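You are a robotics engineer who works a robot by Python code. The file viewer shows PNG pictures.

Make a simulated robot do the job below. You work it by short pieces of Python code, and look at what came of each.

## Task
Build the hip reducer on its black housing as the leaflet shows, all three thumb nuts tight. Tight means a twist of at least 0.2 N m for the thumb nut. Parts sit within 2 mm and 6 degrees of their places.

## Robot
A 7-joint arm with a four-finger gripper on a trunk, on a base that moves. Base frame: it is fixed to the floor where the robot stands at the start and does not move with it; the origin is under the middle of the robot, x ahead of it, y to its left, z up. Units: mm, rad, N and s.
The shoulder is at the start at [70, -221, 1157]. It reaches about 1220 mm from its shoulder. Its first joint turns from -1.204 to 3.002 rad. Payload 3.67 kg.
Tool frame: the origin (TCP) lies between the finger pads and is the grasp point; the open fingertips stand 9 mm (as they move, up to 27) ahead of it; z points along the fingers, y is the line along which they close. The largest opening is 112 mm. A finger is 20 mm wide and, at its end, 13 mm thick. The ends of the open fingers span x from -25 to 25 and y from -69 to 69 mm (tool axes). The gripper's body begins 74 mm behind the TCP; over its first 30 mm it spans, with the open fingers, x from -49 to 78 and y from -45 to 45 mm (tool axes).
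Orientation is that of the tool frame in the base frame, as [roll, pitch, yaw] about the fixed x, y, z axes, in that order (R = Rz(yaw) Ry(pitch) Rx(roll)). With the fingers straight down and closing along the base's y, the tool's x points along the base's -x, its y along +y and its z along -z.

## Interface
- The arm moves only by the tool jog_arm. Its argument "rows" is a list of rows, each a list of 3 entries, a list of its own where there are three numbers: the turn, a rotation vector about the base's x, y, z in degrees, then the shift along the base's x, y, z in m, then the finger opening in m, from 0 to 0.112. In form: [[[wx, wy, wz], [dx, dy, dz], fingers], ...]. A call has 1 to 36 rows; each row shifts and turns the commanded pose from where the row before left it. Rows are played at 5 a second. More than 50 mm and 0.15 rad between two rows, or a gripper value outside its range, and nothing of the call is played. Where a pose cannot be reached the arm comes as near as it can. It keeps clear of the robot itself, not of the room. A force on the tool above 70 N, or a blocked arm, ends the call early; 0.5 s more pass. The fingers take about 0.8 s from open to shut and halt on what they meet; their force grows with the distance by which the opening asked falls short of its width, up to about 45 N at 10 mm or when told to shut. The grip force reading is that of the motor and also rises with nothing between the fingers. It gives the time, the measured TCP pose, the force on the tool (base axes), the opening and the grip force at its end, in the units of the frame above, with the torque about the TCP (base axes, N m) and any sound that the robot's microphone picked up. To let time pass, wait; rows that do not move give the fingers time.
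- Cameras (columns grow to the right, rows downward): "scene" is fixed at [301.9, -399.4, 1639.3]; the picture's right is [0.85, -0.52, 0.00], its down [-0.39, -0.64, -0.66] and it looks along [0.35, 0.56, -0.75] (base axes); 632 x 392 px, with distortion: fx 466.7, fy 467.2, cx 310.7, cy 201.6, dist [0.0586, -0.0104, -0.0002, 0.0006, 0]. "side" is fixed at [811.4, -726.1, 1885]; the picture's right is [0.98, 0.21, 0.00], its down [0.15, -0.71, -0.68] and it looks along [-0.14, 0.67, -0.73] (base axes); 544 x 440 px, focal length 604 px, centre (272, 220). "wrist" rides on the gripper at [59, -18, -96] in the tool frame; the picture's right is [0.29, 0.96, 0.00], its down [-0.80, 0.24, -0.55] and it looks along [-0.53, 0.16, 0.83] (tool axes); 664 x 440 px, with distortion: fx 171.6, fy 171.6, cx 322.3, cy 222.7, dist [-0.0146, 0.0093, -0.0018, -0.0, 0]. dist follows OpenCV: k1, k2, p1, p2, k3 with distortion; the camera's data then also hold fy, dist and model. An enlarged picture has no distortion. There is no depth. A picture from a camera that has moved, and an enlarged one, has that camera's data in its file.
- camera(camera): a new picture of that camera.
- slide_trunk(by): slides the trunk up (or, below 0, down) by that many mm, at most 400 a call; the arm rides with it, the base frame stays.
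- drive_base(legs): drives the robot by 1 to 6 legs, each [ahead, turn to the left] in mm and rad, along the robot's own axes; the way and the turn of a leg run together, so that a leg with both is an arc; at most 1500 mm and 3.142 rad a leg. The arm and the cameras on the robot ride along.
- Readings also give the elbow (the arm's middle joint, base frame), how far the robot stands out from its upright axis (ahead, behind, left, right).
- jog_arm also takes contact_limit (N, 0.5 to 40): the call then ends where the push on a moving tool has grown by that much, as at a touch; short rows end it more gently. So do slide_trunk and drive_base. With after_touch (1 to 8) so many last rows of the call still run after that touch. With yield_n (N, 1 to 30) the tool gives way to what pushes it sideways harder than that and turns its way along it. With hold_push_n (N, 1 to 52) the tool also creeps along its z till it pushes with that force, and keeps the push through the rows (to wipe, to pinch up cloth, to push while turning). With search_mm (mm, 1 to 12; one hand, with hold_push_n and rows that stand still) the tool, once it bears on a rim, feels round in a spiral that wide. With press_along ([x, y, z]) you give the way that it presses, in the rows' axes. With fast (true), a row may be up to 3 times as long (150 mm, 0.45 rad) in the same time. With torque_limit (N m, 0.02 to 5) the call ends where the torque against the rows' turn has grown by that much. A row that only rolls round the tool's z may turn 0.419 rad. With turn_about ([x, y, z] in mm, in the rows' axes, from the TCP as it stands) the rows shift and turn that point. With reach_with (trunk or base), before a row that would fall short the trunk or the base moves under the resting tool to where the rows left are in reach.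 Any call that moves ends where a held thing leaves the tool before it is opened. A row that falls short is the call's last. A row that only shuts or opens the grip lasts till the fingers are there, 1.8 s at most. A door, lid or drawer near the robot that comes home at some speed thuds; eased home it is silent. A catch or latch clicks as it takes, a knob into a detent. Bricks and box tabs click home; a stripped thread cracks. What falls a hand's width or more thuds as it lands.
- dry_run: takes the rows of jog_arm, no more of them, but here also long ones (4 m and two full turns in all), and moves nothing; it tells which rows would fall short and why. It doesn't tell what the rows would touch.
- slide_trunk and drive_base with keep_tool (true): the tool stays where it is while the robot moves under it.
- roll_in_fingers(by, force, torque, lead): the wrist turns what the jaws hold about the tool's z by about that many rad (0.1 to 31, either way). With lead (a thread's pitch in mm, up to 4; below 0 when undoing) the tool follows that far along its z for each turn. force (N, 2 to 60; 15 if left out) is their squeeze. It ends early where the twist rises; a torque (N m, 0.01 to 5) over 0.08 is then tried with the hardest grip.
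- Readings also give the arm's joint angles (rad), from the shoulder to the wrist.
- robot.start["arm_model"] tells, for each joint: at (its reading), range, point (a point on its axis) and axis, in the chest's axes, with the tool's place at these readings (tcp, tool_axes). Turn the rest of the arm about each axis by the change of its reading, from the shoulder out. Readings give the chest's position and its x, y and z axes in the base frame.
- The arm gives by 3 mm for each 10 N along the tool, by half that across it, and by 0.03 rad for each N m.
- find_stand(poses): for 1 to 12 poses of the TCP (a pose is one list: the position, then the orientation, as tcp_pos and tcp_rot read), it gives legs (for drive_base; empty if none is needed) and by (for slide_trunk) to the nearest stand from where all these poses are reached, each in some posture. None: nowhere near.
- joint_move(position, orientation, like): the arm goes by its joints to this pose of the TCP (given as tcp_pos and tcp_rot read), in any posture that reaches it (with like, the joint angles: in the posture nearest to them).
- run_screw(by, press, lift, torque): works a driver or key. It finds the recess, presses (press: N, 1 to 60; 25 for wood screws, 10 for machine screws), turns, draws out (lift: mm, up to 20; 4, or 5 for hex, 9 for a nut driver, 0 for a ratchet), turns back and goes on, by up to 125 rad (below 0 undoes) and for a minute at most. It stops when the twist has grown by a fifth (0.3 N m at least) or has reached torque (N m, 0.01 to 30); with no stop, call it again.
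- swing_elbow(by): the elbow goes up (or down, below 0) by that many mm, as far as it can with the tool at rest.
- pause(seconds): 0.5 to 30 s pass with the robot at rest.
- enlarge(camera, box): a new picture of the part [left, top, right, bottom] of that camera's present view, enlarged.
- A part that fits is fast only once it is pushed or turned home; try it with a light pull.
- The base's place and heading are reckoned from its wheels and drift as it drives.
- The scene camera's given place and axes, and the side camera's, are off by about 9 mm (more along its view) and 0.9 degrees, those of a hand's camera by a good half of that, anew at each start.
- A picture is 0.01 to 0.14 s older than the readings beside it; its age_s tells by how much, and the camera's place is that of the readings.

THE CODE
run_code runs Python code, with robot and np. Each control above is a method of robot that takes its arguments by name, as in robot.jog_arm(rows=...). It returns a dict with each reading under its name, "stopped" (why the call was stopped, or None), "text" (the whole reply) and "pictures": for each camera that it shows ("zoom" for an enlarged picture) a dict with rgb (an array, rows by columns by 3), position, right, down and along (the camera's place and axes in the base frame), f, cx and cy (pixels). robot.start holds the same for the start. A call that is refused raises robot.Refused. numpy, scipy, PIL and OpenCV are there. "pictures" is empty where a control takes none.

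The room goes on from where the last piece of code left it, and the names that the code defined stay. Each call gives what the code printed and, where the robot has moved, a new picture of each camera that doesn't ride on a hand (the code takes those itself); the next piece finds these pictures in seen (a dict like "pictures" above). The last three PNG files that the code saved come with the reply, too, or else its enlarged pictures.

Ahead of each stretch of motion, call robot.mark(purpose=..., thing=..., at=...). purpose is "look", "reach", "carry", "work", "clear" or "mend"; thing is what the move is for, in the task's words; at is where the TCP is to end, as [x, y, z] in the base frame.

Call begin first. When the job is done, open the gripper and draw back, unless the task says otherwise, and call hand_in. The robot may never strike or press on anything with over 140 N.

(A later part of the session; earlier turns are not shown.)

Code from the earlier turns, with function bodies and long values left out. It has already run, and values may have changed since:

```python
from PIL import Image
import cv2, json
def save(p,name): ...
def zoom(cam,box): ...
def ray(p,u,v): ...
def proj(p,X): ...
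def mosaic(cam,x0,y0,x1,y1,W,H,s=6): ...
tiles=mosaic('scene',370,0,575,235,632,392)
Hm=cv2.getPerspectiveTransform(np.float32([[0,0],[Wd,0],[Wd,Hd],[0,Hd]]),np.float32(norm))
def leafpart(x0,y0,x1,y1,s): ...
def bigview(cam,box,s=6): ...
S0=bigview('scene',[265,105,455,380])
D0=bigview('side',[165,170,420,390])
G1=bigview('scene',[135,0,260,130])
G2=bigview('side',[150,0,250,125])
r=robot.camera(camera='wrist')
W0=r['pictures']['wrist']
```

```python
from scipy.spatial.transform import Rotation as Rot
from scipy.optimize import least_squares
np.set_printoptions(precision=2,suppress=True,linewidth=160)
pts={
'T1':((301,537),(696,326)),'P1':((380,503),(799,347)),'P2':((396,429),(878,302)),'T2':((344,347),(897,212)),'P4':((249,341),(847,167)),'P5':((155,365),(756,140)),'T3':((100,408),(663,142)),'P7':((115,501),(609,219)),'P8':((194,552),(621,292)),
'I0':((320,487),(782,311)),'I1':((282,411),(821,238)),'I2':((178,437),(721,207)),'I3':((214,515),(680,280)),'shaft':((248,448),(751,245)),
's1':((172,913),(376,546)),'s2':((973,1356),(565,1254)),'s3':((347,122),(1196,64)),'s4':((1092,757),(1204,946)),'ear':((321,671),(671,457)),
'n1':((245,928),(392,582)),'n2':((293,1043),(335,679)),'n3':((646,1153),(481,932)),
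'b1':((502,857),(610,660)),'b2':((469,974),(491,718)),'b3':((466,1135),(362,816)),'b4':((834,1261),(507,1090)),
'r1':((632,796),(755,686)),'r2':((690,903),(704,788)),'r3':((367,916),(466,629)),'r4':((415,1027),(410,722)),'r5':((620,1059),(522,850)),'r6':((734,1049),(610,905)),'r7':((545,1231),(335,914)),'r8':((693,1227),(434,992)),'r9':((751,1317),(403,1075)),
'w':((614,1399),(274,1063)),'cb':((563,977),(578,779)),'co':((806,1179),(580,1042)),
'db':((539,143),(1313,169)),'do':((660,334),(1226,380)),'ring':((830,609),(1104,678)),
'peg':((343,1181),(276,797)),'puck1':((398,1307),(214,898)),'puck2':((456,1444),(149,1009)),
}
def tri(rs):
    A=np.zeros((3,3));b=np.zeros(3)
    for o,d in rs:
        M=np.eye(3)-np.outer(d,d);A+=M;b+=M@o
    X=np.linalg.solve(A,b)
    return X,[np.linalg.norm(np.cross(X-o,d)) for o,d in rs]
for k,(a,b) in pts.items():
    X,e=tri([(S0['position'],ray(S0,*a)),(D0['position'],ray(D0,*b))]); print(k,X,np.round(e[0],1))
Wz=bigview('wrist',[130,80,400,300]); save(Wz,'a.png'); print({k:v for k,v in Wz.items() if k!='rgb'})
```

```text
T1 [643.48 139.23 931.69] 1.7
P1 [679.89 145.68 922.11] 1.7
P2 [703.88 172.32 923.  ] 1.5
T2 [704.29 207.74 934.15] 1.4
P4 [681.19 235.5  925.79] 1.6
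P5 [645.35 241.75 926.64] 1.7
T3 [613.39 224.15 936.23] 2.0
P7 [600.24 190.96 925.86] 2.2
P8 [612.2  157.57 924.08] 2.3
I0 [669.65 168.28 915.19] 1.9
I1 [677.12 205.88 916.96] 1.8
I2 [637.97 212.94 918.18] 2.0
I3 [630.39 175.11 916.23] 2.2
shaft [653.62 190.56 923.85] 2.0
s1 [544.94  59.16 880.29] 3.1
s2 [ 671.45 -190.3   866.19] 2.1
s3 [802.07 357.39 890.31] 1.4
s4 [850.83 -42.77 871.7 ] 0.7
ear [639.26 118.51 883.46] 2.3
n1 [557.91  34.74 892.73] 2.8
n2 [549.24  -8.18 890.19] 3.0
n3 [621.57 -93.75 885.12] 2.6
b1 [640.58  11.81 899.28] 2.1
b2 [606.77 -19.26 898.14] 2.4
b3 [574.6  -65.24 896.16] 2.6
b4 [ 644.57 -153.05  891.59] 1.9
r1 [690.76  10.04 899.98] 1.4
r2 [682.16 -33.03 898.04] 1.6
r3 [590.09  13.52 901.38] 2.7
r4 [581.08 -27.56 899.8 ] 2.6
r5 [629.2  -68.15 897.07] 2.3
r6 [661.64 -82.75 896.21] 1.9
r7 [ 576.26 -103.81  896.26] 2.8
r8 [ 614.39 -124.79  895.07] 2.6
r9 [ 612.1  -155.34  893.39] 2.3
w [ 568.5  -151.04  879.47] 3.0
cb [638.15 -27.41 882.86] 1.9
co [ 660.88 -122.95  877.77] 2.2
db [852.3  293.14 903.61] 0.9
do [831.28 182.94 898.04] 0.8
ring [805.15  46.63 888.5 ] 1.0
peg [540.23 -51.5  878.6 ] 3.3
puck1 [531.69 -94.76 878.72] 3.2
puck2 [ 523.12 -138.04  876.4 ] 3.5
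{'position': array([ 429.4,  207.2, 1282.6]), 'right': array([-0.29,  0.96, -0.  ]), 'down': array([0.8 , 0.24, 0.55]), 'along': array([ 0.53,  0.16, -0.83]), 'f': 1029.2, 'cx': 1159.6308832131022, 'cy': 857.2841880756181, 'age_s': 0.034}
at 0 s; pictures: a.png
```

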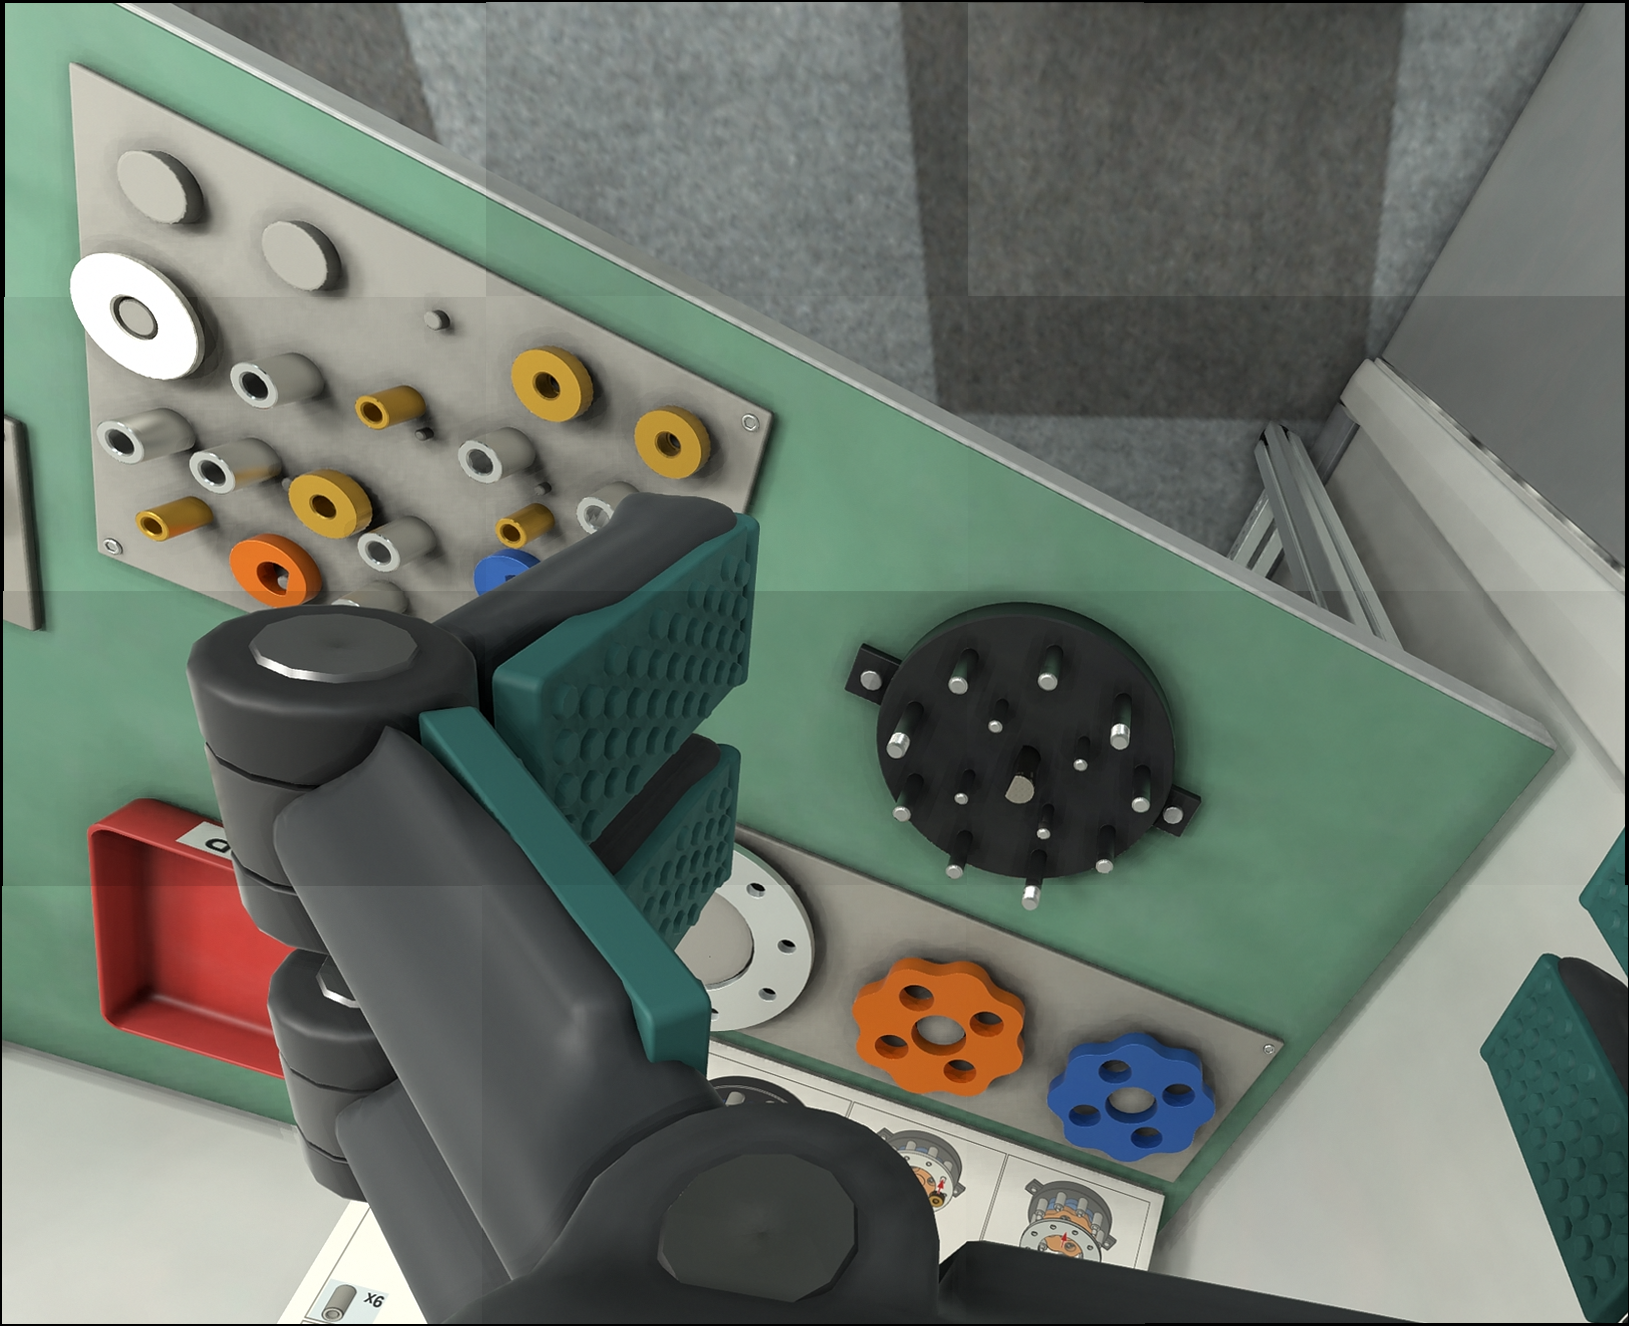

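```python
Wz2=bigview('wrist',[360,190,490,340]); save(Wz2,'a.png'); print({k:v for k,v in Wz2.items() if k!='rgb'})
print(robot.start['tcp_pos'],robot.start['tcp_rot'])
print(Wz['right'].tolist(),Wz['down'].tolist(),Wz['along'].tolist(),Wz['position'].tolist())
R0=Rot.from_euler('xyz',robot.start['tcp_rot']).as_matrix()
print((R0.T@np.array([Wz['right'],Wz['down'],Wz['along']]).T).T.tolist(), R0.T@(Wz['position']-robot.start['tcp_pos']))
for p in (G1,G2): print(p['f'],p['cx'],p['cy'])
```

```text
{'position': array([ 429.4,  207.2, 1282.6]), 'right': array([-0.29,  0.96, -0.  ]), 'down': array([0.8 , 0.24, 0.55]), 'along': array([ 0.53,  0.16, -0.83]), 'f': 1027.0, 'cx': -224.30702872267426, 'cy': 195.7, 'age_s': 0.034}
[488.9, 225.9, 1187.4] [3.14, -0.001, -3.141]
[-0.2884, 0.9575, -0.0004] [0.7972, 0.2404, 0.5538] [0.5303, 0.1593, -0.8326] [429.4, 207.2, 1282.6]
[[0.287831939656271, 0.957668443064512, 0.0022130684812482755], [-0.796788135332239, 0.2408104707071282, -0.5542142406972103], [-0.5312266512445979, 0.15766028878510216, 0.832321343200839]] [ 59.61 -18.51 -95.17]
2832.3 1060.6244176106006 1207.2883222989155
3643.2 736.1 1326.0
at 0 s; pictures: a.png
```

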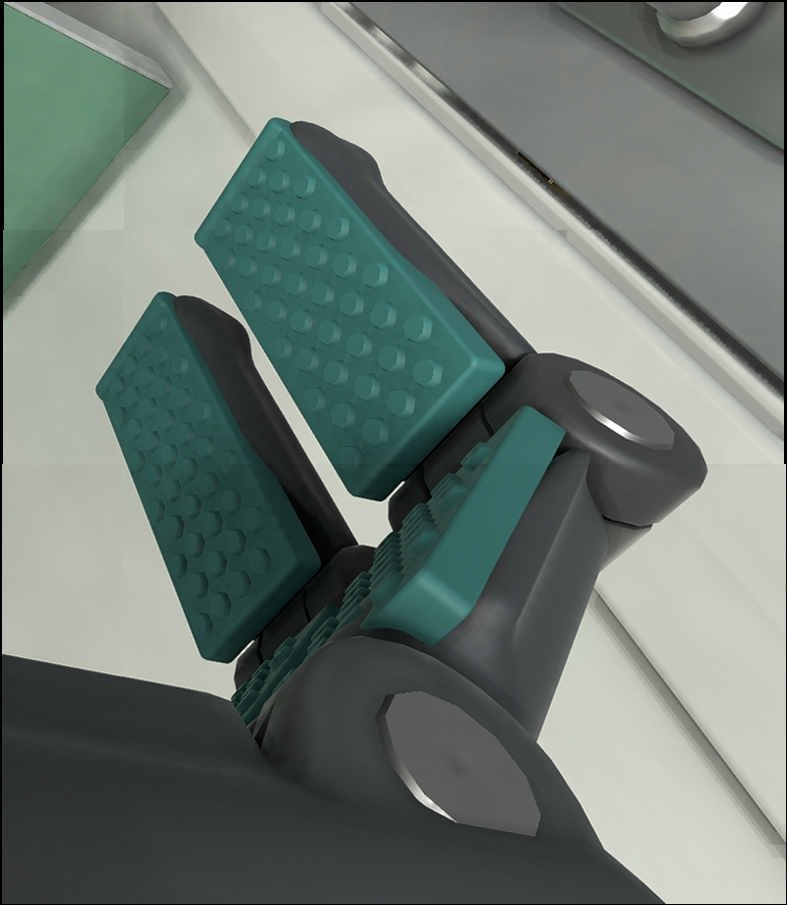

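```python
wpts={'T1':(897,744),'P1':(901,814),'P2':(954,871),'T2':(1030,897),'P4':(1103,866),'P5':(1140,803),'T3':(1120,735),'P7':(1047,681),'P8':(958,685),
'I0':(961,798),'I1':(1043,832),'I2':(1080,764),'I3':(995,726),'shaft':(1019,789),'s1':(750,422),'s2':(112,546),'s3':(1268,1049),'ear':(870,679),
'n1':(669,443),'n2':(546,384),'n3':(323,505),'b2':(511,531),'b3':(372,411),'b4':(153,524),'r4':(479,462),'r5':(378,552),'r7':(254,385),'r8':(212,471),'r9':(119,441),'w':(135,317),'db':(1131,1105),'do':(940,1035),'peg':(434,319),'puck1':(296,256),'puck2':(153,186)}
def camR(p): 
    R=np.array([p['right'],p['down'],p['along']]).T
    return Rot.from_matrix(R).as_matrix()
def nrm(p,uv): return np.array([(uv[0]-p['cx'])/p['f'],(uv[1]-p['cy'])/p['f']])
Rt0=np.diag([-1.,1,-1]); tt0=np.array([488.7,225.15,1186.7])
HE_R=Rt0.T@camR(Wz); HE_t=Rt0.T@(Wz['position']-tt0); print(HE_t)
names=list(pts)
groups={'T':['T1','T2','T3'],'P':['P1','P2','P4','P5','P7','P8'],'I':['I0','I1','I2','I3'],'s':['s1','s2','s3','s4'],'n':['n1','n2','n3'],'b':['b1','b2','b3','b4'],'r':['r%d'%i for i in range(1,10)],'d':['db','do'],'c':['cb','co']}
X0=np.array([tri([(S0['position'],ray(S0,*pts[k][0])),(D0['position'],ray(D0,*pts[k][1]))])[0] for k in names])
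def cams(x):
    o={}
    o['S']=(Rot.from_rotvec(x[0:3]).as_matrix()@camR(S0),S0['position']+x[3:6])
    o['D']=(Rot.from_rotvec(x[6:9]).as_matrix()@camR(D0),D0['position']+x[9:12])
    Rh=Rot.from_rotvec(x[12:15]).as_matrix()@HE_R; th=HE_t+x[15:18]
    o['W']=(Rt0@Rh,tt0+Rt0@th)
    return o
def pj(c,X):
    Y=(np.asarray(X)-c[1])@c[0]; return Y[...,:2]/Y[...,2:]
g0=np.array([24.5,5.5,56,8.5, 26,64,-36, 26,25,-80, 17,-30,-90,19,-28,-130])
def gobs(g):
    xa,xb,y0,z0,xc,yc,zc,xd,yd,zd,sx,sy,sz,ux,uy,uz=g
    return [('W',Wz,(757,520),(xa,-y0,z0),3),('W',Wz,(747,682),(xb,-y0,z0),3),('W',Wz,(740,755),(-xb,-y0,z0),3),('W',Wz,(731,878),(-xa,-y0,z0),3),
    ('W',Wz2,(272,120),(xa,y0,z0),3),('W',Wz2,(196,238),(xb,y0,z0),3),('W',Wz2,(160,293),(-xb,y0,z0),3),('W',Wz2,(96,390),(-xa,y0,z0),3),
    ('W',Wz,(337,645),(xc,-yc,zc),3),('W',Wz2,(622,408),(xc,yc,zc),3),('W',Wz,(760,1230),(xd,-yd,zd),4),('W',Wz2,(458,768),(xd,yd,zd),4),
    ('S',G1,(430,566),(xc,-yc,zc),2),('D',G2,(372,562),(-xc,-yc,zc),2),
    ('S',G1,(291,464),(xa,y0,z0),2),('S',G1,(357,446),(xb,y0,z0),2),('D',G2,(428,461),(-xb,y0,z0),2),('D',G2,(486,466),(-xa,y0,z0),2),
    ('S',G1,(381,323),(sx,sy,sz),1),('S',G1,(531,279),(-sx,sy,sz),1),('D',G2,(247,359),(sx,sy,sz),1),('D',G2,(369,375),(-sx,sy,sz),1),
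    ('S',G1,(349,156),(ux,uy,uz),1),('S',G1,(507,114),(-ux,uy,uz),1),('D',G2,(234,235),(ux,uy,uz),1),('D',G2,(358,250),(-ux,uy,uz),1)]
def res(x,verbose=False):
    c=cams(x); g=x[18:34]; X=x[34:].reshape(-1,3); r=[]
    for i,k in enumerate(names):
        s=3 if k in('db','do','ring','cb','co','shaft') else 1
        r+=list((pj(c['S'],X[i])-nrm(S0,pts[k][0]))*S0['f']/s); r+=list((pj(c['D'],X[i])-nrm(D0,pts[k][1]))*D0['f']/s)
        if k in wpts: r+=list((pj(c['W'],X[i])-nrm(Wz,wpts[k]))*Wz['f']/s)
    for gk,ks in groups.items():
        zz=np.array([X[names.index(k),2] for k in ks]); r+=list((zz-zz.mean())/0.1)
    for cn,p,uv,T,s in gobs(g):
        e=(pj(c[cn],tt0+Rt0@np.array(T))-nrm(p,uv))*p['f']; r+=list(e/s)
        if verbose: print(cn,uv,e)
    r+=list(x[0:3]/0.012)+list(x[3:6]/8)+list(x[6:9]/0.012)+list(x[9:12]/8)+list(x[12:15]/0.007)+list(x[15:18]/4)
    r+=list((g[:4]-g0[:4])/np.array([.5,.5,.5,.7]))
    return np.array(r)
x0=np.r_[np.zeros(18),g0,X0.ravel()]
sol=least_squares(res,x0,x_scale='jac'); x=sol.x; print(sol.cost,len(sol.fun)); res(x,True)
print(np.degrees(x[0:3]),x[3:6],np.degrees(x[6:9]),x[9:12],np.degrees(x[12:15]),x[15:18]); print(x[18:34])
P3={k:v for k,v in zip(names,x[34:].reshape(-1,3))}
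for k,v in P3.items(): print(k,v)
xc0=x[:18].copy()
```

```text
[ 59.3  -17.95 -95.9 ]
62.912537215759315 357
W (757, 520) [1.95 1.56]
W (747, 682) [-0.69 -2.42]
W (740, 755) [ 0.39 -1.42]
W (731, 878) [-0.4  -2.01]
W (272, 120) [ 1.34 -1.51]
W (196, 238) [-0.7  -0.06]
W (160, 293) [-1.85  1.8 ]
W (96, 390) [-0.16  0.18]
W (337, 645) [-0.58  0.28]
W (622, 408) [-0.4  -0.66]
W (760, 1230) [-0.06  0.32]
W (458, 768) [ 0.07 -0.39]
S (430, 566) [ 2.43 -2.35]
D (372, 562) [3.78 1.86]
S (291, 464) [-0.33  0.08]
S (357, 446) [ 0.63 -2.58]
D (428, 461) [ 0.07 -1.88]
D (486, 466) [-1.45  0.3 ]
S (381, 323) [-0.15  0.19]
S (531, 279) [ 0.16 -0.07]
D (247, 359) [0.18 0.37]
D (369, 375) [-0.18 -0.54]
S (349, 156) [0.07 0.63]
S (507, 114) [-0.45 -0.26]
D (234, 235) [-0.46 -0.09]
D (358, 250) [-0.1  -0.28]
[-0.97 -0.02  1.01] [3.49 1.87 3.5 ] [-0.33 -0.22 -0.04] [ 1.79  7.12 -4.13] [ 0.45 -0.32  0.14] [ 9.51 -3.95 -9.66]
[  24.87    5.25   55.99    8.79   26.27   68.99  -39.13   26.28   27.93  -77.1    18.99  -39.32  -85.5    18.87  -39.57 -127.35]
T1 [646.81 151.38 907.31]
P1 [684.25 157.34 898.75]
P2 [708.45 185.43 898.74]
T2 [708.45 223.14 907.34]
P4 [685.15 251.45 898.75]
P5 [648.39 258.31 898.73]
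T3 [615.55 240.75 907.34]
P7 [602.89 205.5  898.75]
P8 [615.32 170.37 898.74]
I0 [673.72 181.08 890.42]
I1 [681.09 220.77 890.42]
I2 [641.26 228.53 890.43]
I3 [633.74 188.51 890.42]
shaft [657.35 205.1  897.49]
s1 [547.75  67.   857.62]
s2 [ 676.95 -190.74  857.63]
s3 [808.57 380.62 857.64]
s4 [857.1  -38.23 857.62]
ear [643.08 128.42 860.11]
n1 [560.98  41.68 871.44]
n2 [552.5   -3.5  871.44]
n3 [626.14 -91.81 871.44]
b1 [644.93  17.83 880.52]
b2 [610.83 -14.53 880.51]
b3 [578.56 -62.42 880.52]
b4 [ 649.67 -152.29  880.51]
r1 [695.58  15.74 882.58]
r2 [687.02 -28.91 882.58]
r3 [593.73  19.17 882.58]
r4 [585.01 -23.49 882.61]
r5 [633.84 -65.3  882.58]
r6 [666.56 -80.18 882.59]
r7 [ 580.59 -102.12  882.58]
r8 [ 619.13 -123.48  882.58]
r9 [ 617.   -155.09  882.6 ]
w [ 573.23 -150.99  867.98]
cb [642.65 -23.22 866.03]
co [ 665.95 -121.79  866.03]
db [859.69 313.02 874.39]
do [837.78 196.4  874.39]
ring [811.16  54.14 870.19]
peg [543.91 -48.29 861.38]
puck1 [535.71 -93.17 863.77]
puck2 [ 527.26 -138.03  863.97]
at 0 s; pictures: none, as the robot has not moved
```

```python
CAL=dict(x=xc0.copy())
def fix(p,cam):
    x=CAL['x']; q=dict(p); R=camR(p); t=np.array(p['position'],float)
    if cam=='scene': R=Rot.from_rotvec(x[0:3]).as_matrix()@R; t=t+x[3:6]
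    elif cam=='side': R=Rot.from_rotvec(x[6:9]).as_matrix()@R; t=t+x[9:12]
    else:
        Rt=R@HE_R.T; tt=t-Rt@HE_t
        R=Rt@Rot.from_rotvec(x[12:15]).as_matrix()@HE_R; t=tt+Rt@(HE_t+x[15:18]); q['Rt']=Rt; q['tt']=tt
    q.update(position=t,right=R[:,0],down=R[:,1],along=R[:,2]); return q
def onz(p,u,v,z):
    d=ray(p,u,v); o=p['position']; return o+d*(z-o[2])/d[2]
def ortho(p,z,c,half,s=8,grid=10):
    # picture: right=+x, up=+y
    n=int(2*half*s); xs=c[0]+(np.arange(n)-n/2)/s; ys=c[1]-(np.arange(n)-n/2)/s
    XX,YY=np.meshgrid(xs,ys); uv=proj(p,np.stack([XX,YY,np.full_like(XX,z)],-1)).astype(np.float32)
    im=cv2.remap(p['rgb'],uv[...,0],uv[...,1],cv2.INTER_CUBIC)
    if grid:
        for k in range(-int(half//grid),int(half//grid)+1):
            a=int(n/2+k*grid*s)
            if 0<=a<n:
                im[a,::6]=(255,0,0) if k==0 else (255,255,0); im[::6,a]=(255,0,0) if k==0 else (255,255,0)
    return im
def circ(c,r,n=90):
    a=np.linspace(0,2*np.pi,n,endpoint=False); return np.stack([c[0]+r*np.cos(a),c[1]+r*np.sin(a),np.full(n,c[2])],-1)
def edgepts(p,P,k=5,closed=True,chan=None):
    uv=proj(p,P); t=np.roll(uv,-1,0)-np.roll(uv,1,0); t/=np.linalg.norm(t,axis=1)[:,None]; n=np.stack([t[:,1],-t[:,0]],-1)
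    s=np.arange(-k-1,k+1.01,0.25); q=(uv[:,None,:]+s[None,:,None]*n[:,None,:]).astype(np.float32)
    img=cv2.GaussianBlur(p['rgb'].astype(np.float32),(0,0),0.8)
    v=cv2.remap(img,q[...,0],q[...,1],cv2.INTER_LINEAR)
    g=np.linalg.norm(v[:,8:]-v[:,:-8],axis=-1); ss=s[4:-4]
    i=g.argmax(1); return uv+ss[i][:,None]*n, n, g.max(1), (i>0)&(i<len(ss)-1)
def fitcirc(ps,c,r,fitz=False,ks=(6,3,2),gmin=12,sel=None):
    v=np.array([c[0],c[1],r,c[2]],float)
    for k in ks:
        obs=[]
        for p in ps:
            P=circ((v[0],v[1],v[3]),v[2]); e,n,g,ok=edgepts(p,P,k); ok&=g>gmin
            if sel is not None: ok&=sel(p,P,v)
            obs.append((e,n,ok))
        def f(w):
            z=w[3] if fitz else c[2]
            return np.concatenate([((proj(p,circ((w[0],w[1],z),w[2]))-e)*n).sum(1)[ok] for p,(e,n,ok) in zip(ps,obs)])
        s=least_squares(f,v if fitz else v[:3],loss='cauchy',f_scale=0.5); v[:len(s.x)]=s.x
    return v,np.median(np.abs(s.fun)),len(s.fun)
Sf,Df,Wf=fix(S0,'scene'),fix(D0,'side'),fix(Wz,'wrist')
hc=np.mean([P3[k] for k in groups['T']+groups['P']],0); print(hc)
for k in groups['T']+groups['P']+groups['I']+['shaft','ear']:
    d=P3[k]-hc; print(k,np.hypot(*d[:2]).round(2),np.degrees(np.arctan2(d[1],d[0])).round(2))
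Image.fromarray(np.hstack([ortho(Sf,897.5,hc,35,8),ortho(Df,897.5,hc,35,8),ortho(Wf,897.5,hc,35,8)])).save('a.png')
Image.fromarray(np.vstack([np.hstack([ortho(p,867,P3[k],20,12,5) for p in (Sf,Df)]) for k in('cb','co')])).save('b.png')
Image.fromarray(np.vstack([np.hstack([ortho(p,874.4,P3[k],56,5) for p in (Sf,Df,Wf)]) for k in('db','do')])).save('c.png')
```

```text
[657.25 204.85 901.61]
T1 54.49 -101.05
T2 54.37 19.66
T3 55.02 139.28
P1 54.64 -60.39
P2 54.76 -20.78
P4 54.31 59.09
P5 54.19 99.41
P7 54.36 179.32
P8 54.29 -140.57
I0 28.92 -55.29
I1 28.66 33.73
I2 28.57 124.02
I3 28.63 -145.2
shaft 0.27 69.5
ear 77.74 -100.5
at 0 s; pictures: a.png, b.png, c.png
```

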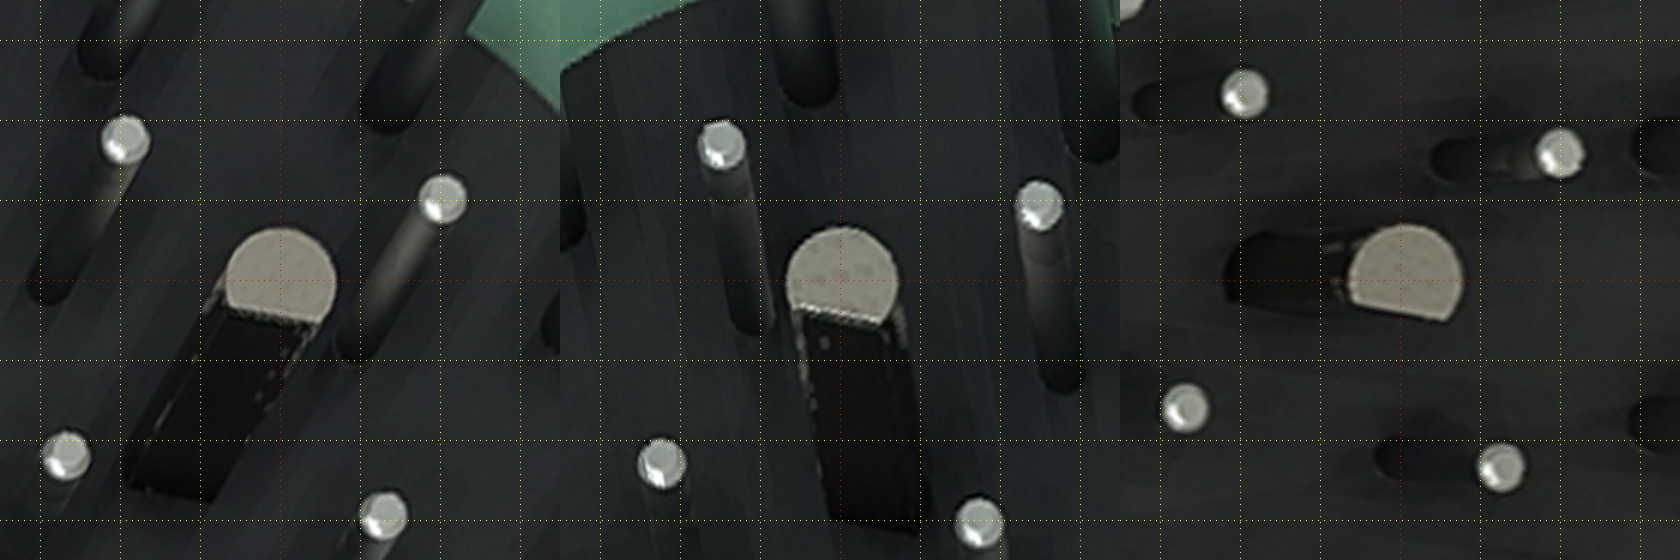

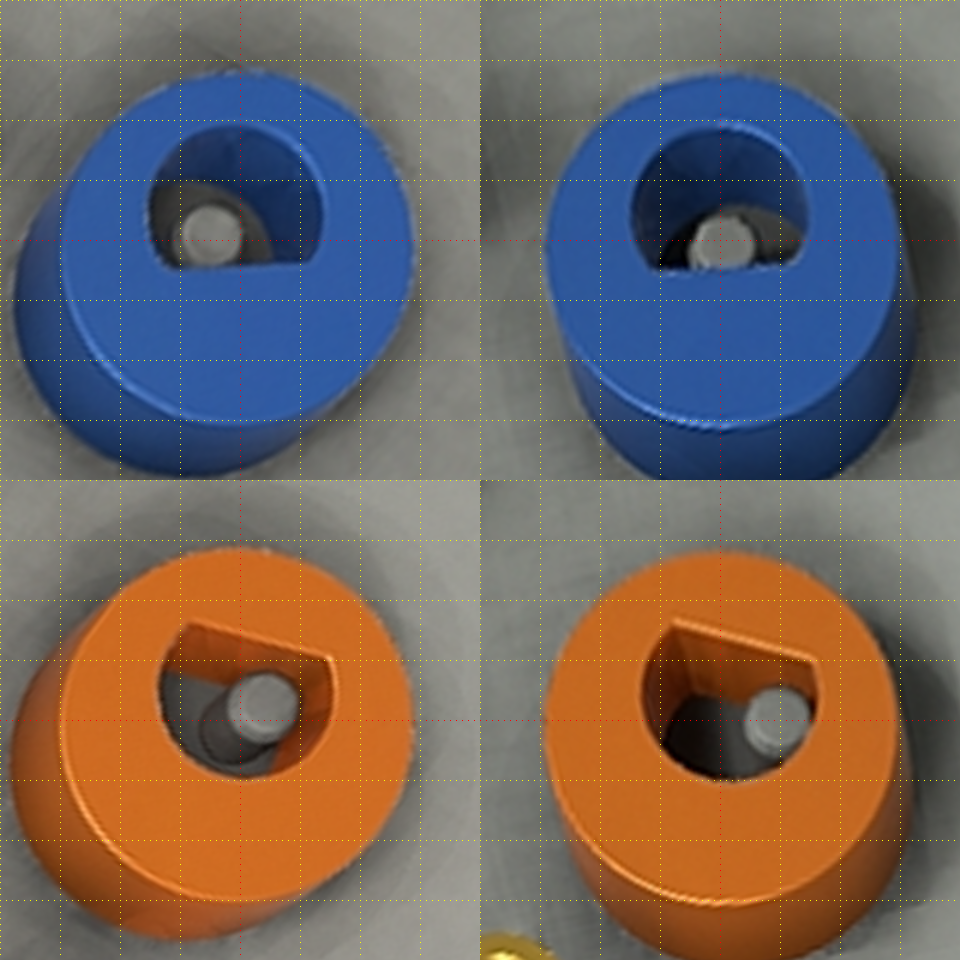

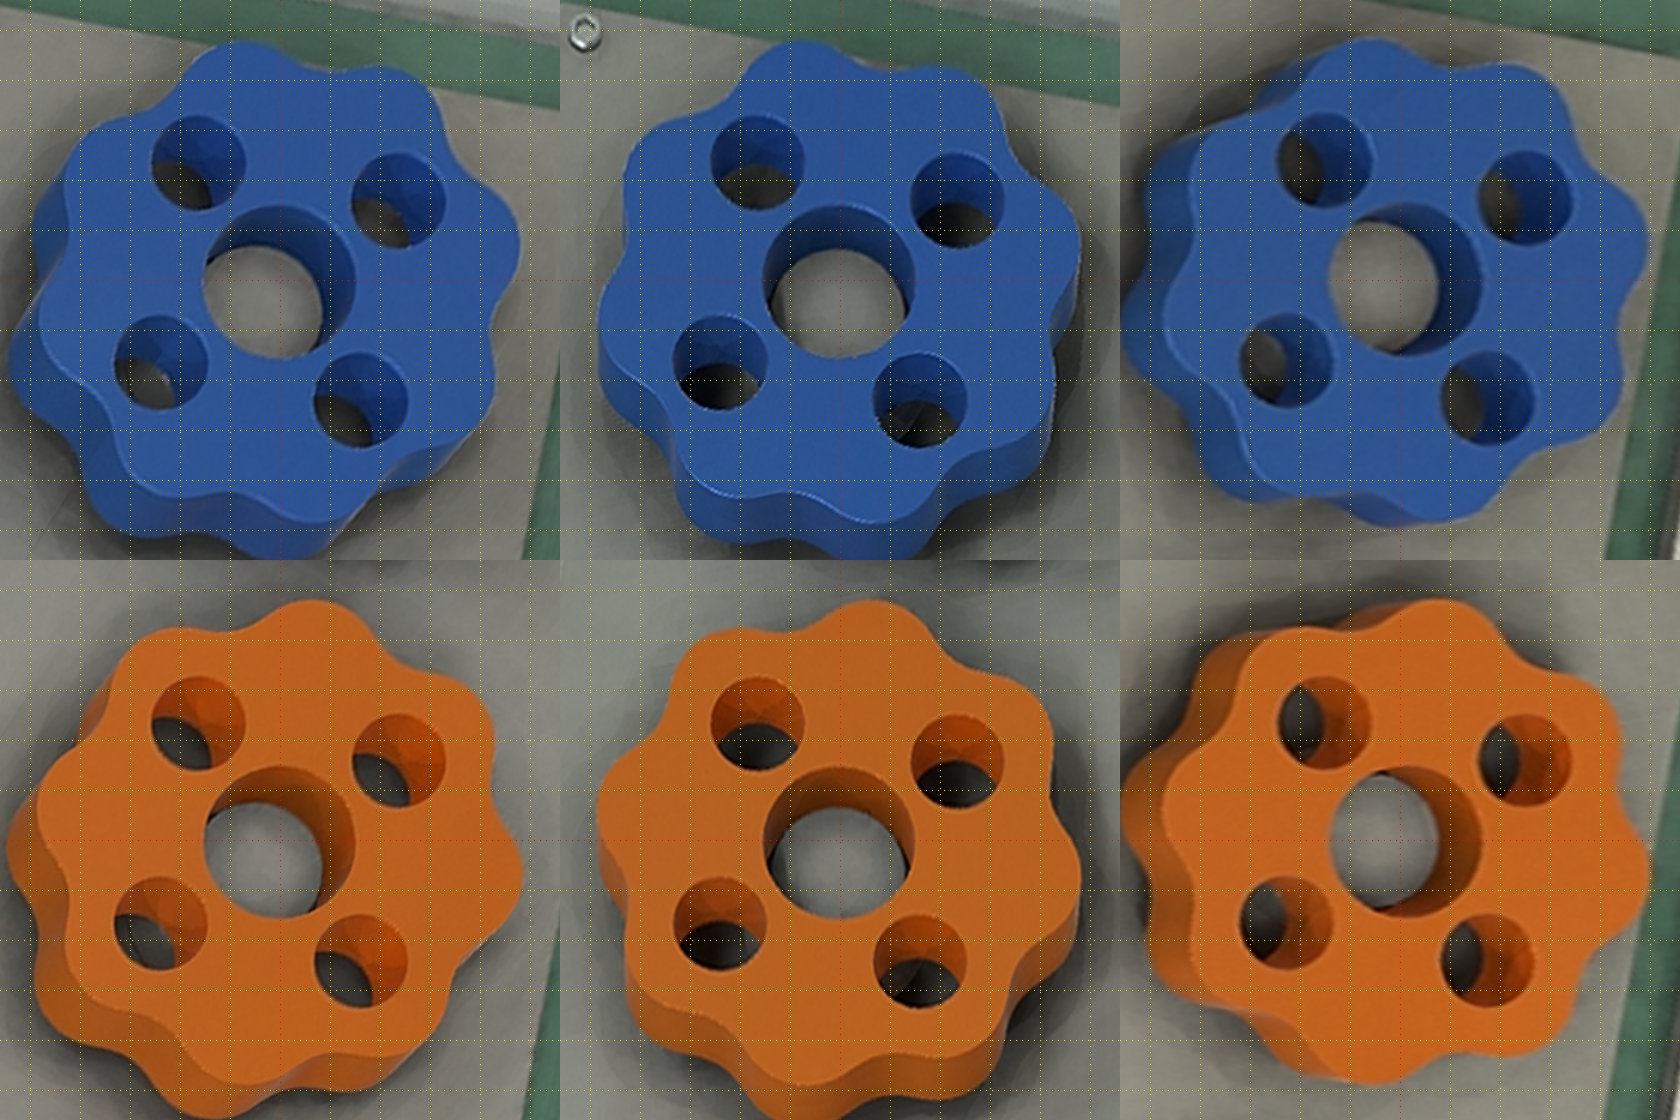

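```python
def crop(p,X,half,out=400,draw=[]):
    uv=proj(p,X); d=np.linalg.norm(np.asarray(X)-p['position']); zc=(np.asarray(X)-p['position'])@p['along']; h=half*p['f']/zc; k=out/(2*h)
    M=np.array([[k,0,out/2-k*uv[0]],[0,k,out/2-k*uv[1]]])
    im=cv2.warpAffine(p['rgb'],M,(out,out),flags=cv2.INTER_CUBIC)
    for P in draw:
        for q in (proj(p,P)@M[:,:2].T+M[:,2]).reshape(-1,2):
            cv2.circle(im,(int(round(q[0]*16)),int(round(q[1]*16))),12,(255,0,255),-1,cv2.LINE_AA,4)
    return im
for k,rs in [('b1',(6,3.5)),('b2',(6,3.5)),('b3',(6,3.5)),('b4',(6,3.5)),('r1',(8,4.6)),('r2',(8,4.6)),('r7',(8,4.6)),('n1',(13,4.8)),('n2',(13,4.8)),('w',(22,7.7)),('cb',(14.6,)),('co',(14.6,)),('db',(15.1,)),('do',(15.1,)),('ring',(68,38))]:
    for r in rs:
        v,e,n=fitcirc([Sf,Df],P3[k]+(0,0,1 if k[0]=='c' else 0),r,fitz=True,ks=(3,2,2)); print(k,v,round(e,2),n)
rows=[]
for p in (Sf,Df):
    rows.append(np.hstack([crop(p,P3['b4']-(0,0,10),22,400,[circ(P3['b4'],6,30),circ(P3['b4']-(0,0,24),6,30)]),crop(p,P3['r1']-(0,0,10),22,400,[circ(P3['r1'],8,30),circ(P3['r1']-(0,0,26),8,30)]),crop(p,P3['n2']-(0,0,5),22,400,[circ(P3['n2'],13,30),circ(P3['n2']-(0,0,12),13,30)]),crop(p,P3['w'],30,400,[circ(P3['w'],22,30),circ(P3['w']-(0,0,3),22,30)])]))
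Image.fromarray(np.vstack(rows)).save('a.png')
g=lambda im:(255*(im/255.)**0.55).astype(np.uint8)
Image.fromarray(np.hstack([g(crop(p,hc-(0,0,30),90,850,[circ((*hc[:2],867),68,60),circ((*hc[:2],853),69,60)]+[circ((*P3[k][:2],867),4,10) for k in groups['T']+groups['P']])) for p in (Sf,Df)])).save('b.png')
Image.fromarray(np.hstack([crop(p,P3['ring'],80,850,[circ(P3['ring'],68,60),circ(P3['ring']-(0,0,5),68,60)]) for p in (Sf,Df)])).save('c.png')
```

```text
b1 [644.99  17.35   5.96 880.03] 0.24 177
b1 [644.99  17.37   3.33 879.64] 0.26 180
b2 [610.98 -14.98   5.91 879.88] 0.25 180
b2 [610.91 -14.97   3.35 879.56] 0.25 169
b3 [578.49 -62.82   5.95 879.81] 0.25 178
b3 [578.49 -62.83   3.38 879.36] 0.26 173
b4 [ 649.76 -152.86    5.95  879.98] 0.24 177
b4 [ 649.71 -152.91    3.4   879.68] 0.29 168
r1 [695.68  15.68   7.78 881.95] 0.3 180
r1 [695.53  15.64   4.37 881.67] 0.27 166
r2 [687.28 -29.14   7.8  881.93] 0.27 180
r2 [687.23 -29.03   4.4  881.48] 0.27 175
r7 [ 580.34 -102.61    7.57  882.72] 0.27 162
r7 [ 580.38 -102.46    4.34  881.44] 0.24 180
n1 [560.92  41.12  12.53 871.51] 0.24 178
n1 [560.94  41.18   4.45 870.58] 0.25 171
n2 [552.44  -3.73  12.54 871.49] 0.23 164
n2 [552.42  -3.77   4.46 870.6 ] 0.25 174
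w [ 573.26 -151.08   20.83  864.92] 0.22 97
w [ 573.18 -151.16    7.36  867.71] 0.24 180
cb [642.65 -23.64  14.78 866.28] 0.24 180
co [ 665.88 -122.06   14.78  866.32] 0.24 180
db [859.35 312.61  15.24 874.5 ] 0.23 180
do [837.46 195.81  15.18 874.54] 0.24 180
ring [810.9   54.34  67.39 870.49] 0.24 176
ring [810.88  54.4   37.68 870.38] 0.25 179
at 0 s; pictures: a.png, b.png, c.png
```

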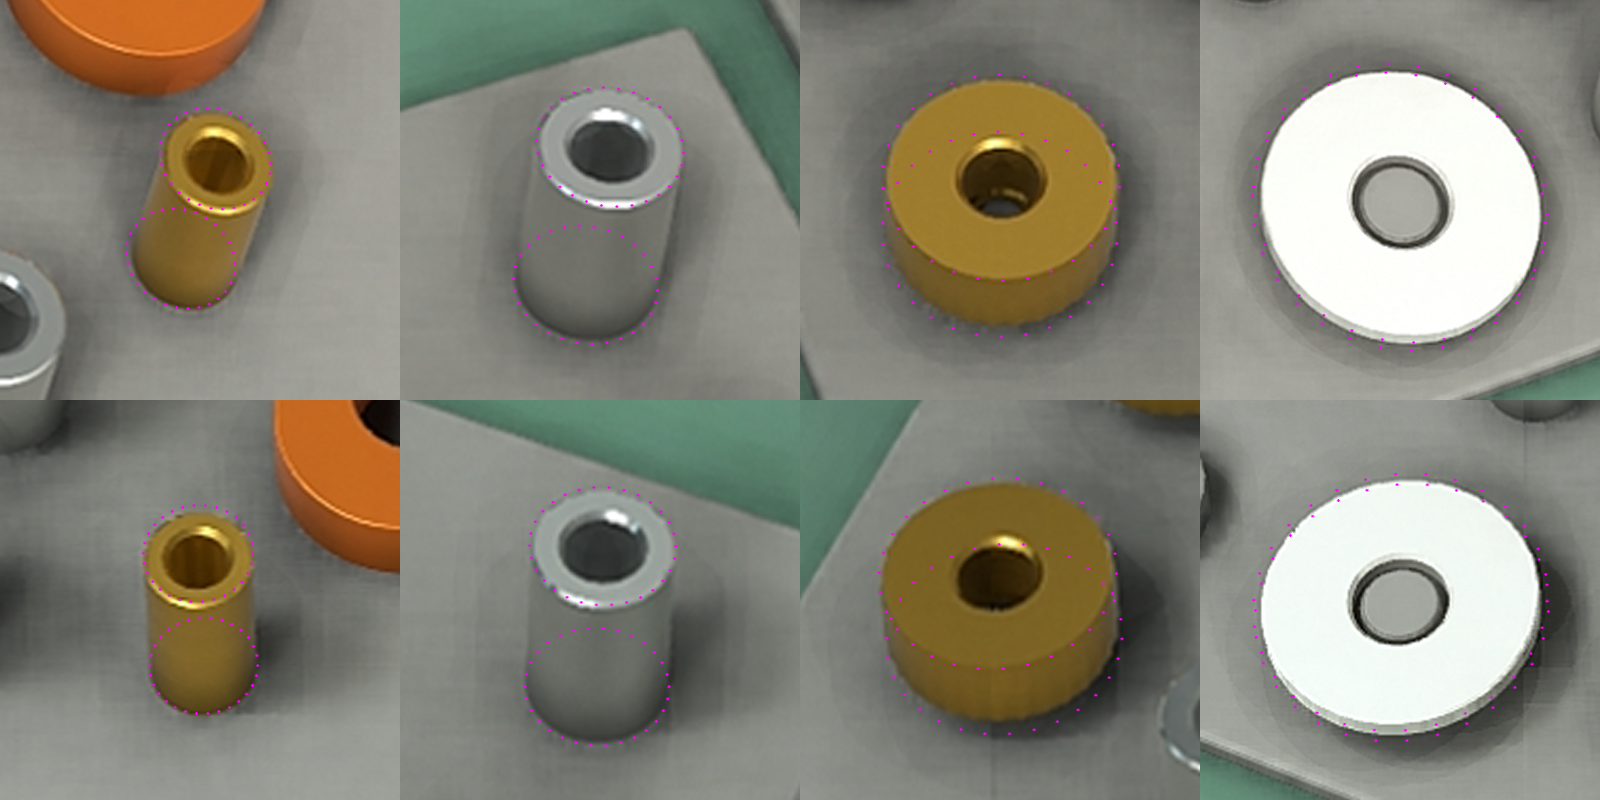

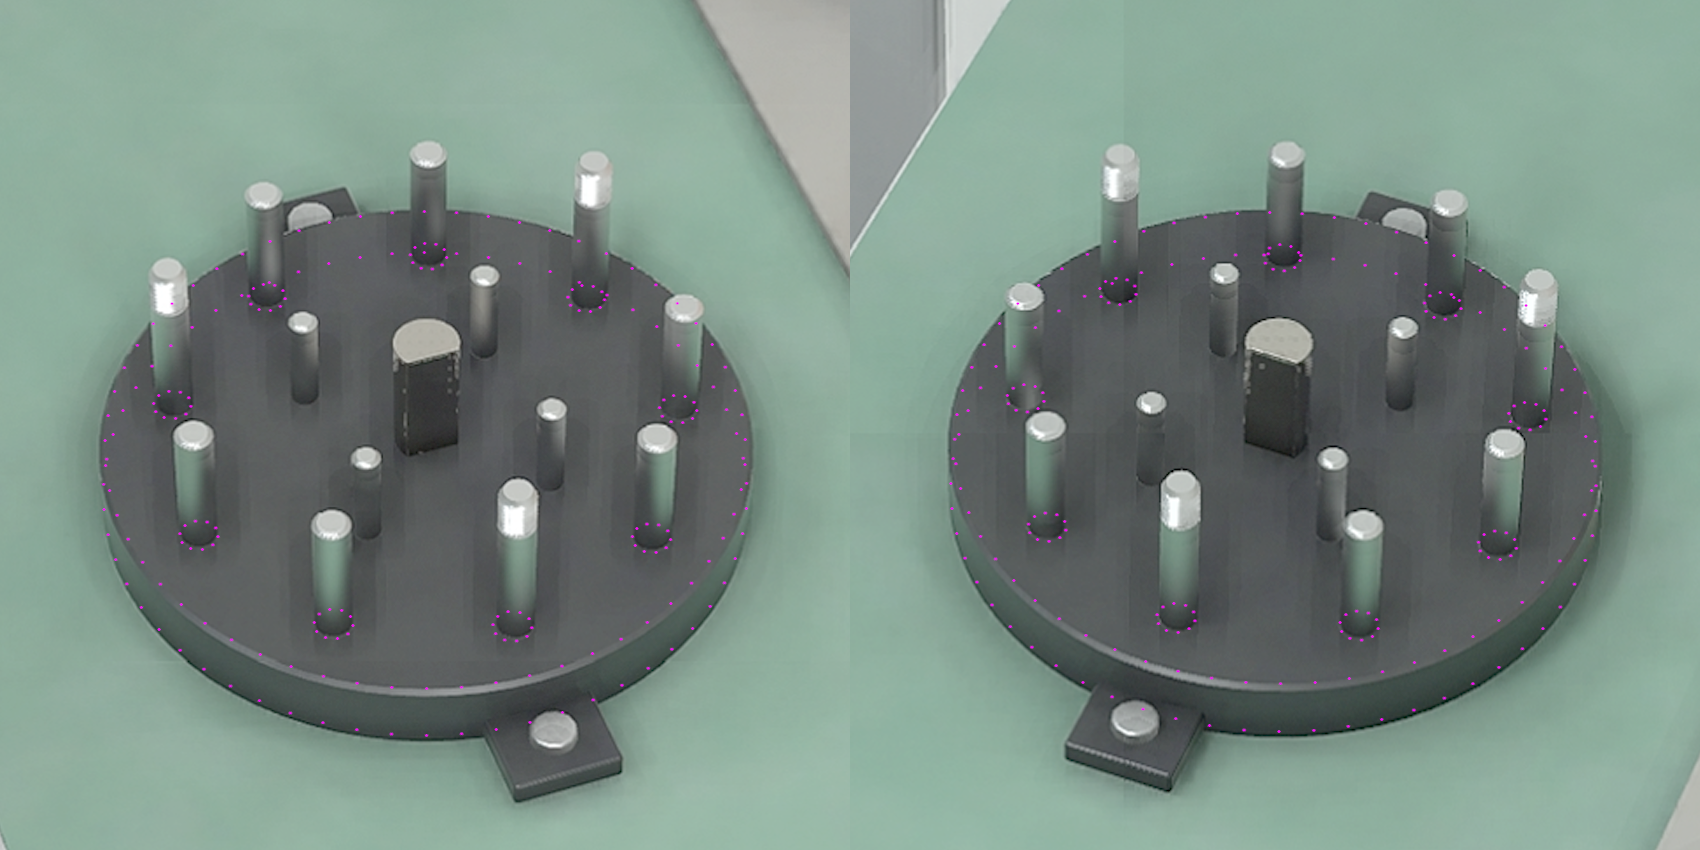

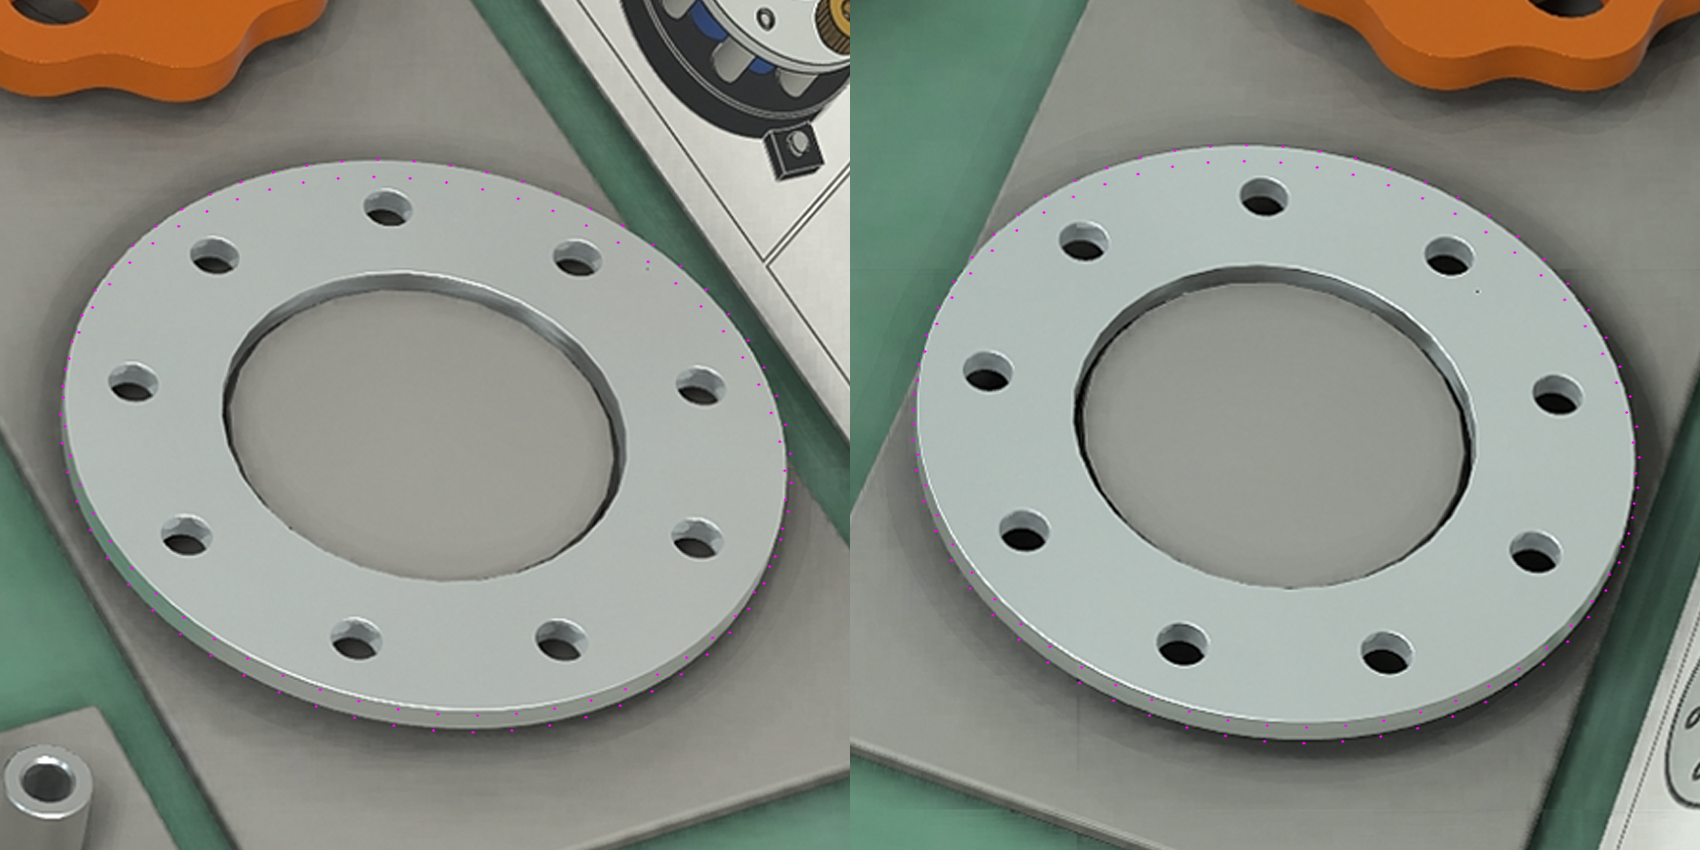

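```python
def tipz(w): return -77.1+np.sqrt(56**2-(w/2-14.9)**2)+48
def Rtool(psi): return Rot.from_euler('z',psi,degrees=True).as_matrix()@np.diag([-1.,1,-1])
RAD={'b':6,'r':7.8,'n':12.5,'c':14.8,'w':21,'T':4,'P':4,'I':3}
PART={}
for k in groups['b']+groups['r']+groups['n']+['cb','co']:
    z={'b':880.2,'r':882.0,'n':871.5,'c':866.4}[k[0]]
    v,e,n=fitcirc([Sf,Df],(*P3[k][:2],z),RAD[k[0]],ks=(4,3,2)); PART[k]=np.array([v[0],v[1],z,RAD[k[0]]]); print(k,v,round(e,2))
PART['w']=np.array([573.2,-151.15,868,21]); PART['puck1']=np.array([*P3['puck1'],12]); PART['puck2']=np.array([*P3['puck2'],12])
def clearance(c,psi,w0,w1,ztip,obs):
    R=Rtool(psi)[:2,:2]; best=(99,None)
    for k,o in obs.items():
        if o[2]<ztip-1.5: continue
        q=np.abs(R.T@(o[:2]-np.asarray(c)[:2]))
        dx=max(5-q[0],q[0]-25,0); dy=max(w0/2-q[1],q[1]-w1/2-13,0)
        d=np.hypot(dx,dy)-o[3]
        if d<best[0]: best=(d,k)
    return best
psis=np.arange(-90,91,10); print('    ',psis)
left=dict(PART)
for k,w0,w1,zt in [('b1',5,22,873),('b2',5,22,873),('b3',5,22,873),('b4',5,22,873),('cb',26,40,860),('w',39,52,863),('co',26,40,860)]:
    o=left.pop(k); print(k,np.array([clearance(o,s,w0,w1,zt,left)[0] for s in psis]).round().astype(int))
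HP={k:np.array([*P3[k],RAD[k[0]]]) for k in groups['T']+groups['P']+groups['I']}; HP['shaft']=np.array([*hc[:2],897.5,7])
for k in groups['I']:
    print(k,np.array([clearance(HP[k],s,5,16,900.5,HP)[0] for s in psis]).round().astype(int))
def dry(wps,p0=tt0,psi0=0):
    rows=[]
    for p,s in wps:
        rows.append([[0,0,float(s-psi0)],list(map(float,(np.array(p)-p0)/1000)),0.03]); p0=np.array(p,float); psi0=s
    return robot.dry_run(rows=rows)['text']
print(dry([((645,17,950),0),((645,17,899),0),((657,205,930),-10),((657,205,930),80),((650,-153,899),80),((666,-122,886),170),((657,205,930),-10),((859,313,885),-100)]))
print(dry([((645,17,950),0),((859,313,885),80),((811,54,890),80),((550,0,890),0)]))
```

```text
b1 [644.99  17.22   5.95 880.2 ] 0.24
b2 [610.96 -15.18   5.9  880.2 ] 0.27
b3 [578.53 -63.06   5.94 880.2 ] 0.26
b4 [ 649.74 -152.96    5.94  880.2 ] 0.23
r1 [695.68  15.64   7.78 882.  ] 0.28
r2 [687.27 -29.18   7.79 882.  ] 0.29
r3 [593.65  19.09   7.82 882.  ] 0.3
r4 [584.86 -24.03   7.86 882.  ] 0.43
r5 [633.83 -65.69   7.86 882.  ] 0.25
r6 [666.67 -80.44   7.81 882.  ] 0.27
r7 [ 580.34 -102.6     7.84  882.  ] 0.43
r8 [ 619.09 -123.89    7.89  882.  ] 0.26
r9 [ 616.96 -155.49    7.84  882.  ] 0.28
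n1 [560.92  41.13  12.53 871.5 ] 0.23
n2 [552.45  -3.74  12.53 871.5 ] 0.25
n3 [626.02 -91.92  12.54 871.5 ] 0.25
cb [642.62 -23.71  14.77 866.4 ] 0.24
co [ 665.87 -122.1    14.78  866.4 ] 0.24
     [-90 -80 -70 -60 -50 -40 -30 -20 -10   0  10  20  30  40  50  60  70  80  90]
b1 [ 6  9 13 11  9  9 12 12  8  6  8 12 11  8  9 13 11  7  6]
b2 [-6 -4 -2 -5 -6 -8 -8 -8 -8 -7 -6 -5 -6 -7 -8 -8 -8 -8 -6]
b3 [ 6  5  2 -2 -2 -2  2  5  7  7  6  3 -1 -3 -3  1  4  6  6]
b4 [ 0  1  0 -2 -5 -8 -6 -3 -1  0  0 -1 -3 -6 -8 -5 -2  0  0]
cb [ 4  2 -1 -4 -6 -3  0  2  3  1 -1 -4 -4 -2 -3  1  3  4  4]
w [ -5  -8  -9  -7  -1  -5  -1   1   3   2   0  -4  -4 -10  -8  -7  -4  -3  -5]
co [-4 -1  4  1 -2 -7 -4 -1  0  2 -3 -3 -5 -5 -1 -1  2 -1 -4]
I0 [ 4  7 10 13 15 15 14 12  9  5  4  6  9 11 11 10  8  5  4]
I1 [ 3  3  2  0 -3 -4 -4 -4 -2 -2 -2 -2 -4 -4 -4 -2  0  2  3]
I2 [ 1 -2 -4 -4 -3 -1 -1 -1 -2 -3 -4 -4 -2  1  3  4  4  2  1]
I3 [ 8 10 11 10  8  5  3  5  9 12 14 15 14 12  9  5  3  5  8]
every row is in reach
every row is in reach
at 0 s; pictures: scene, side
```

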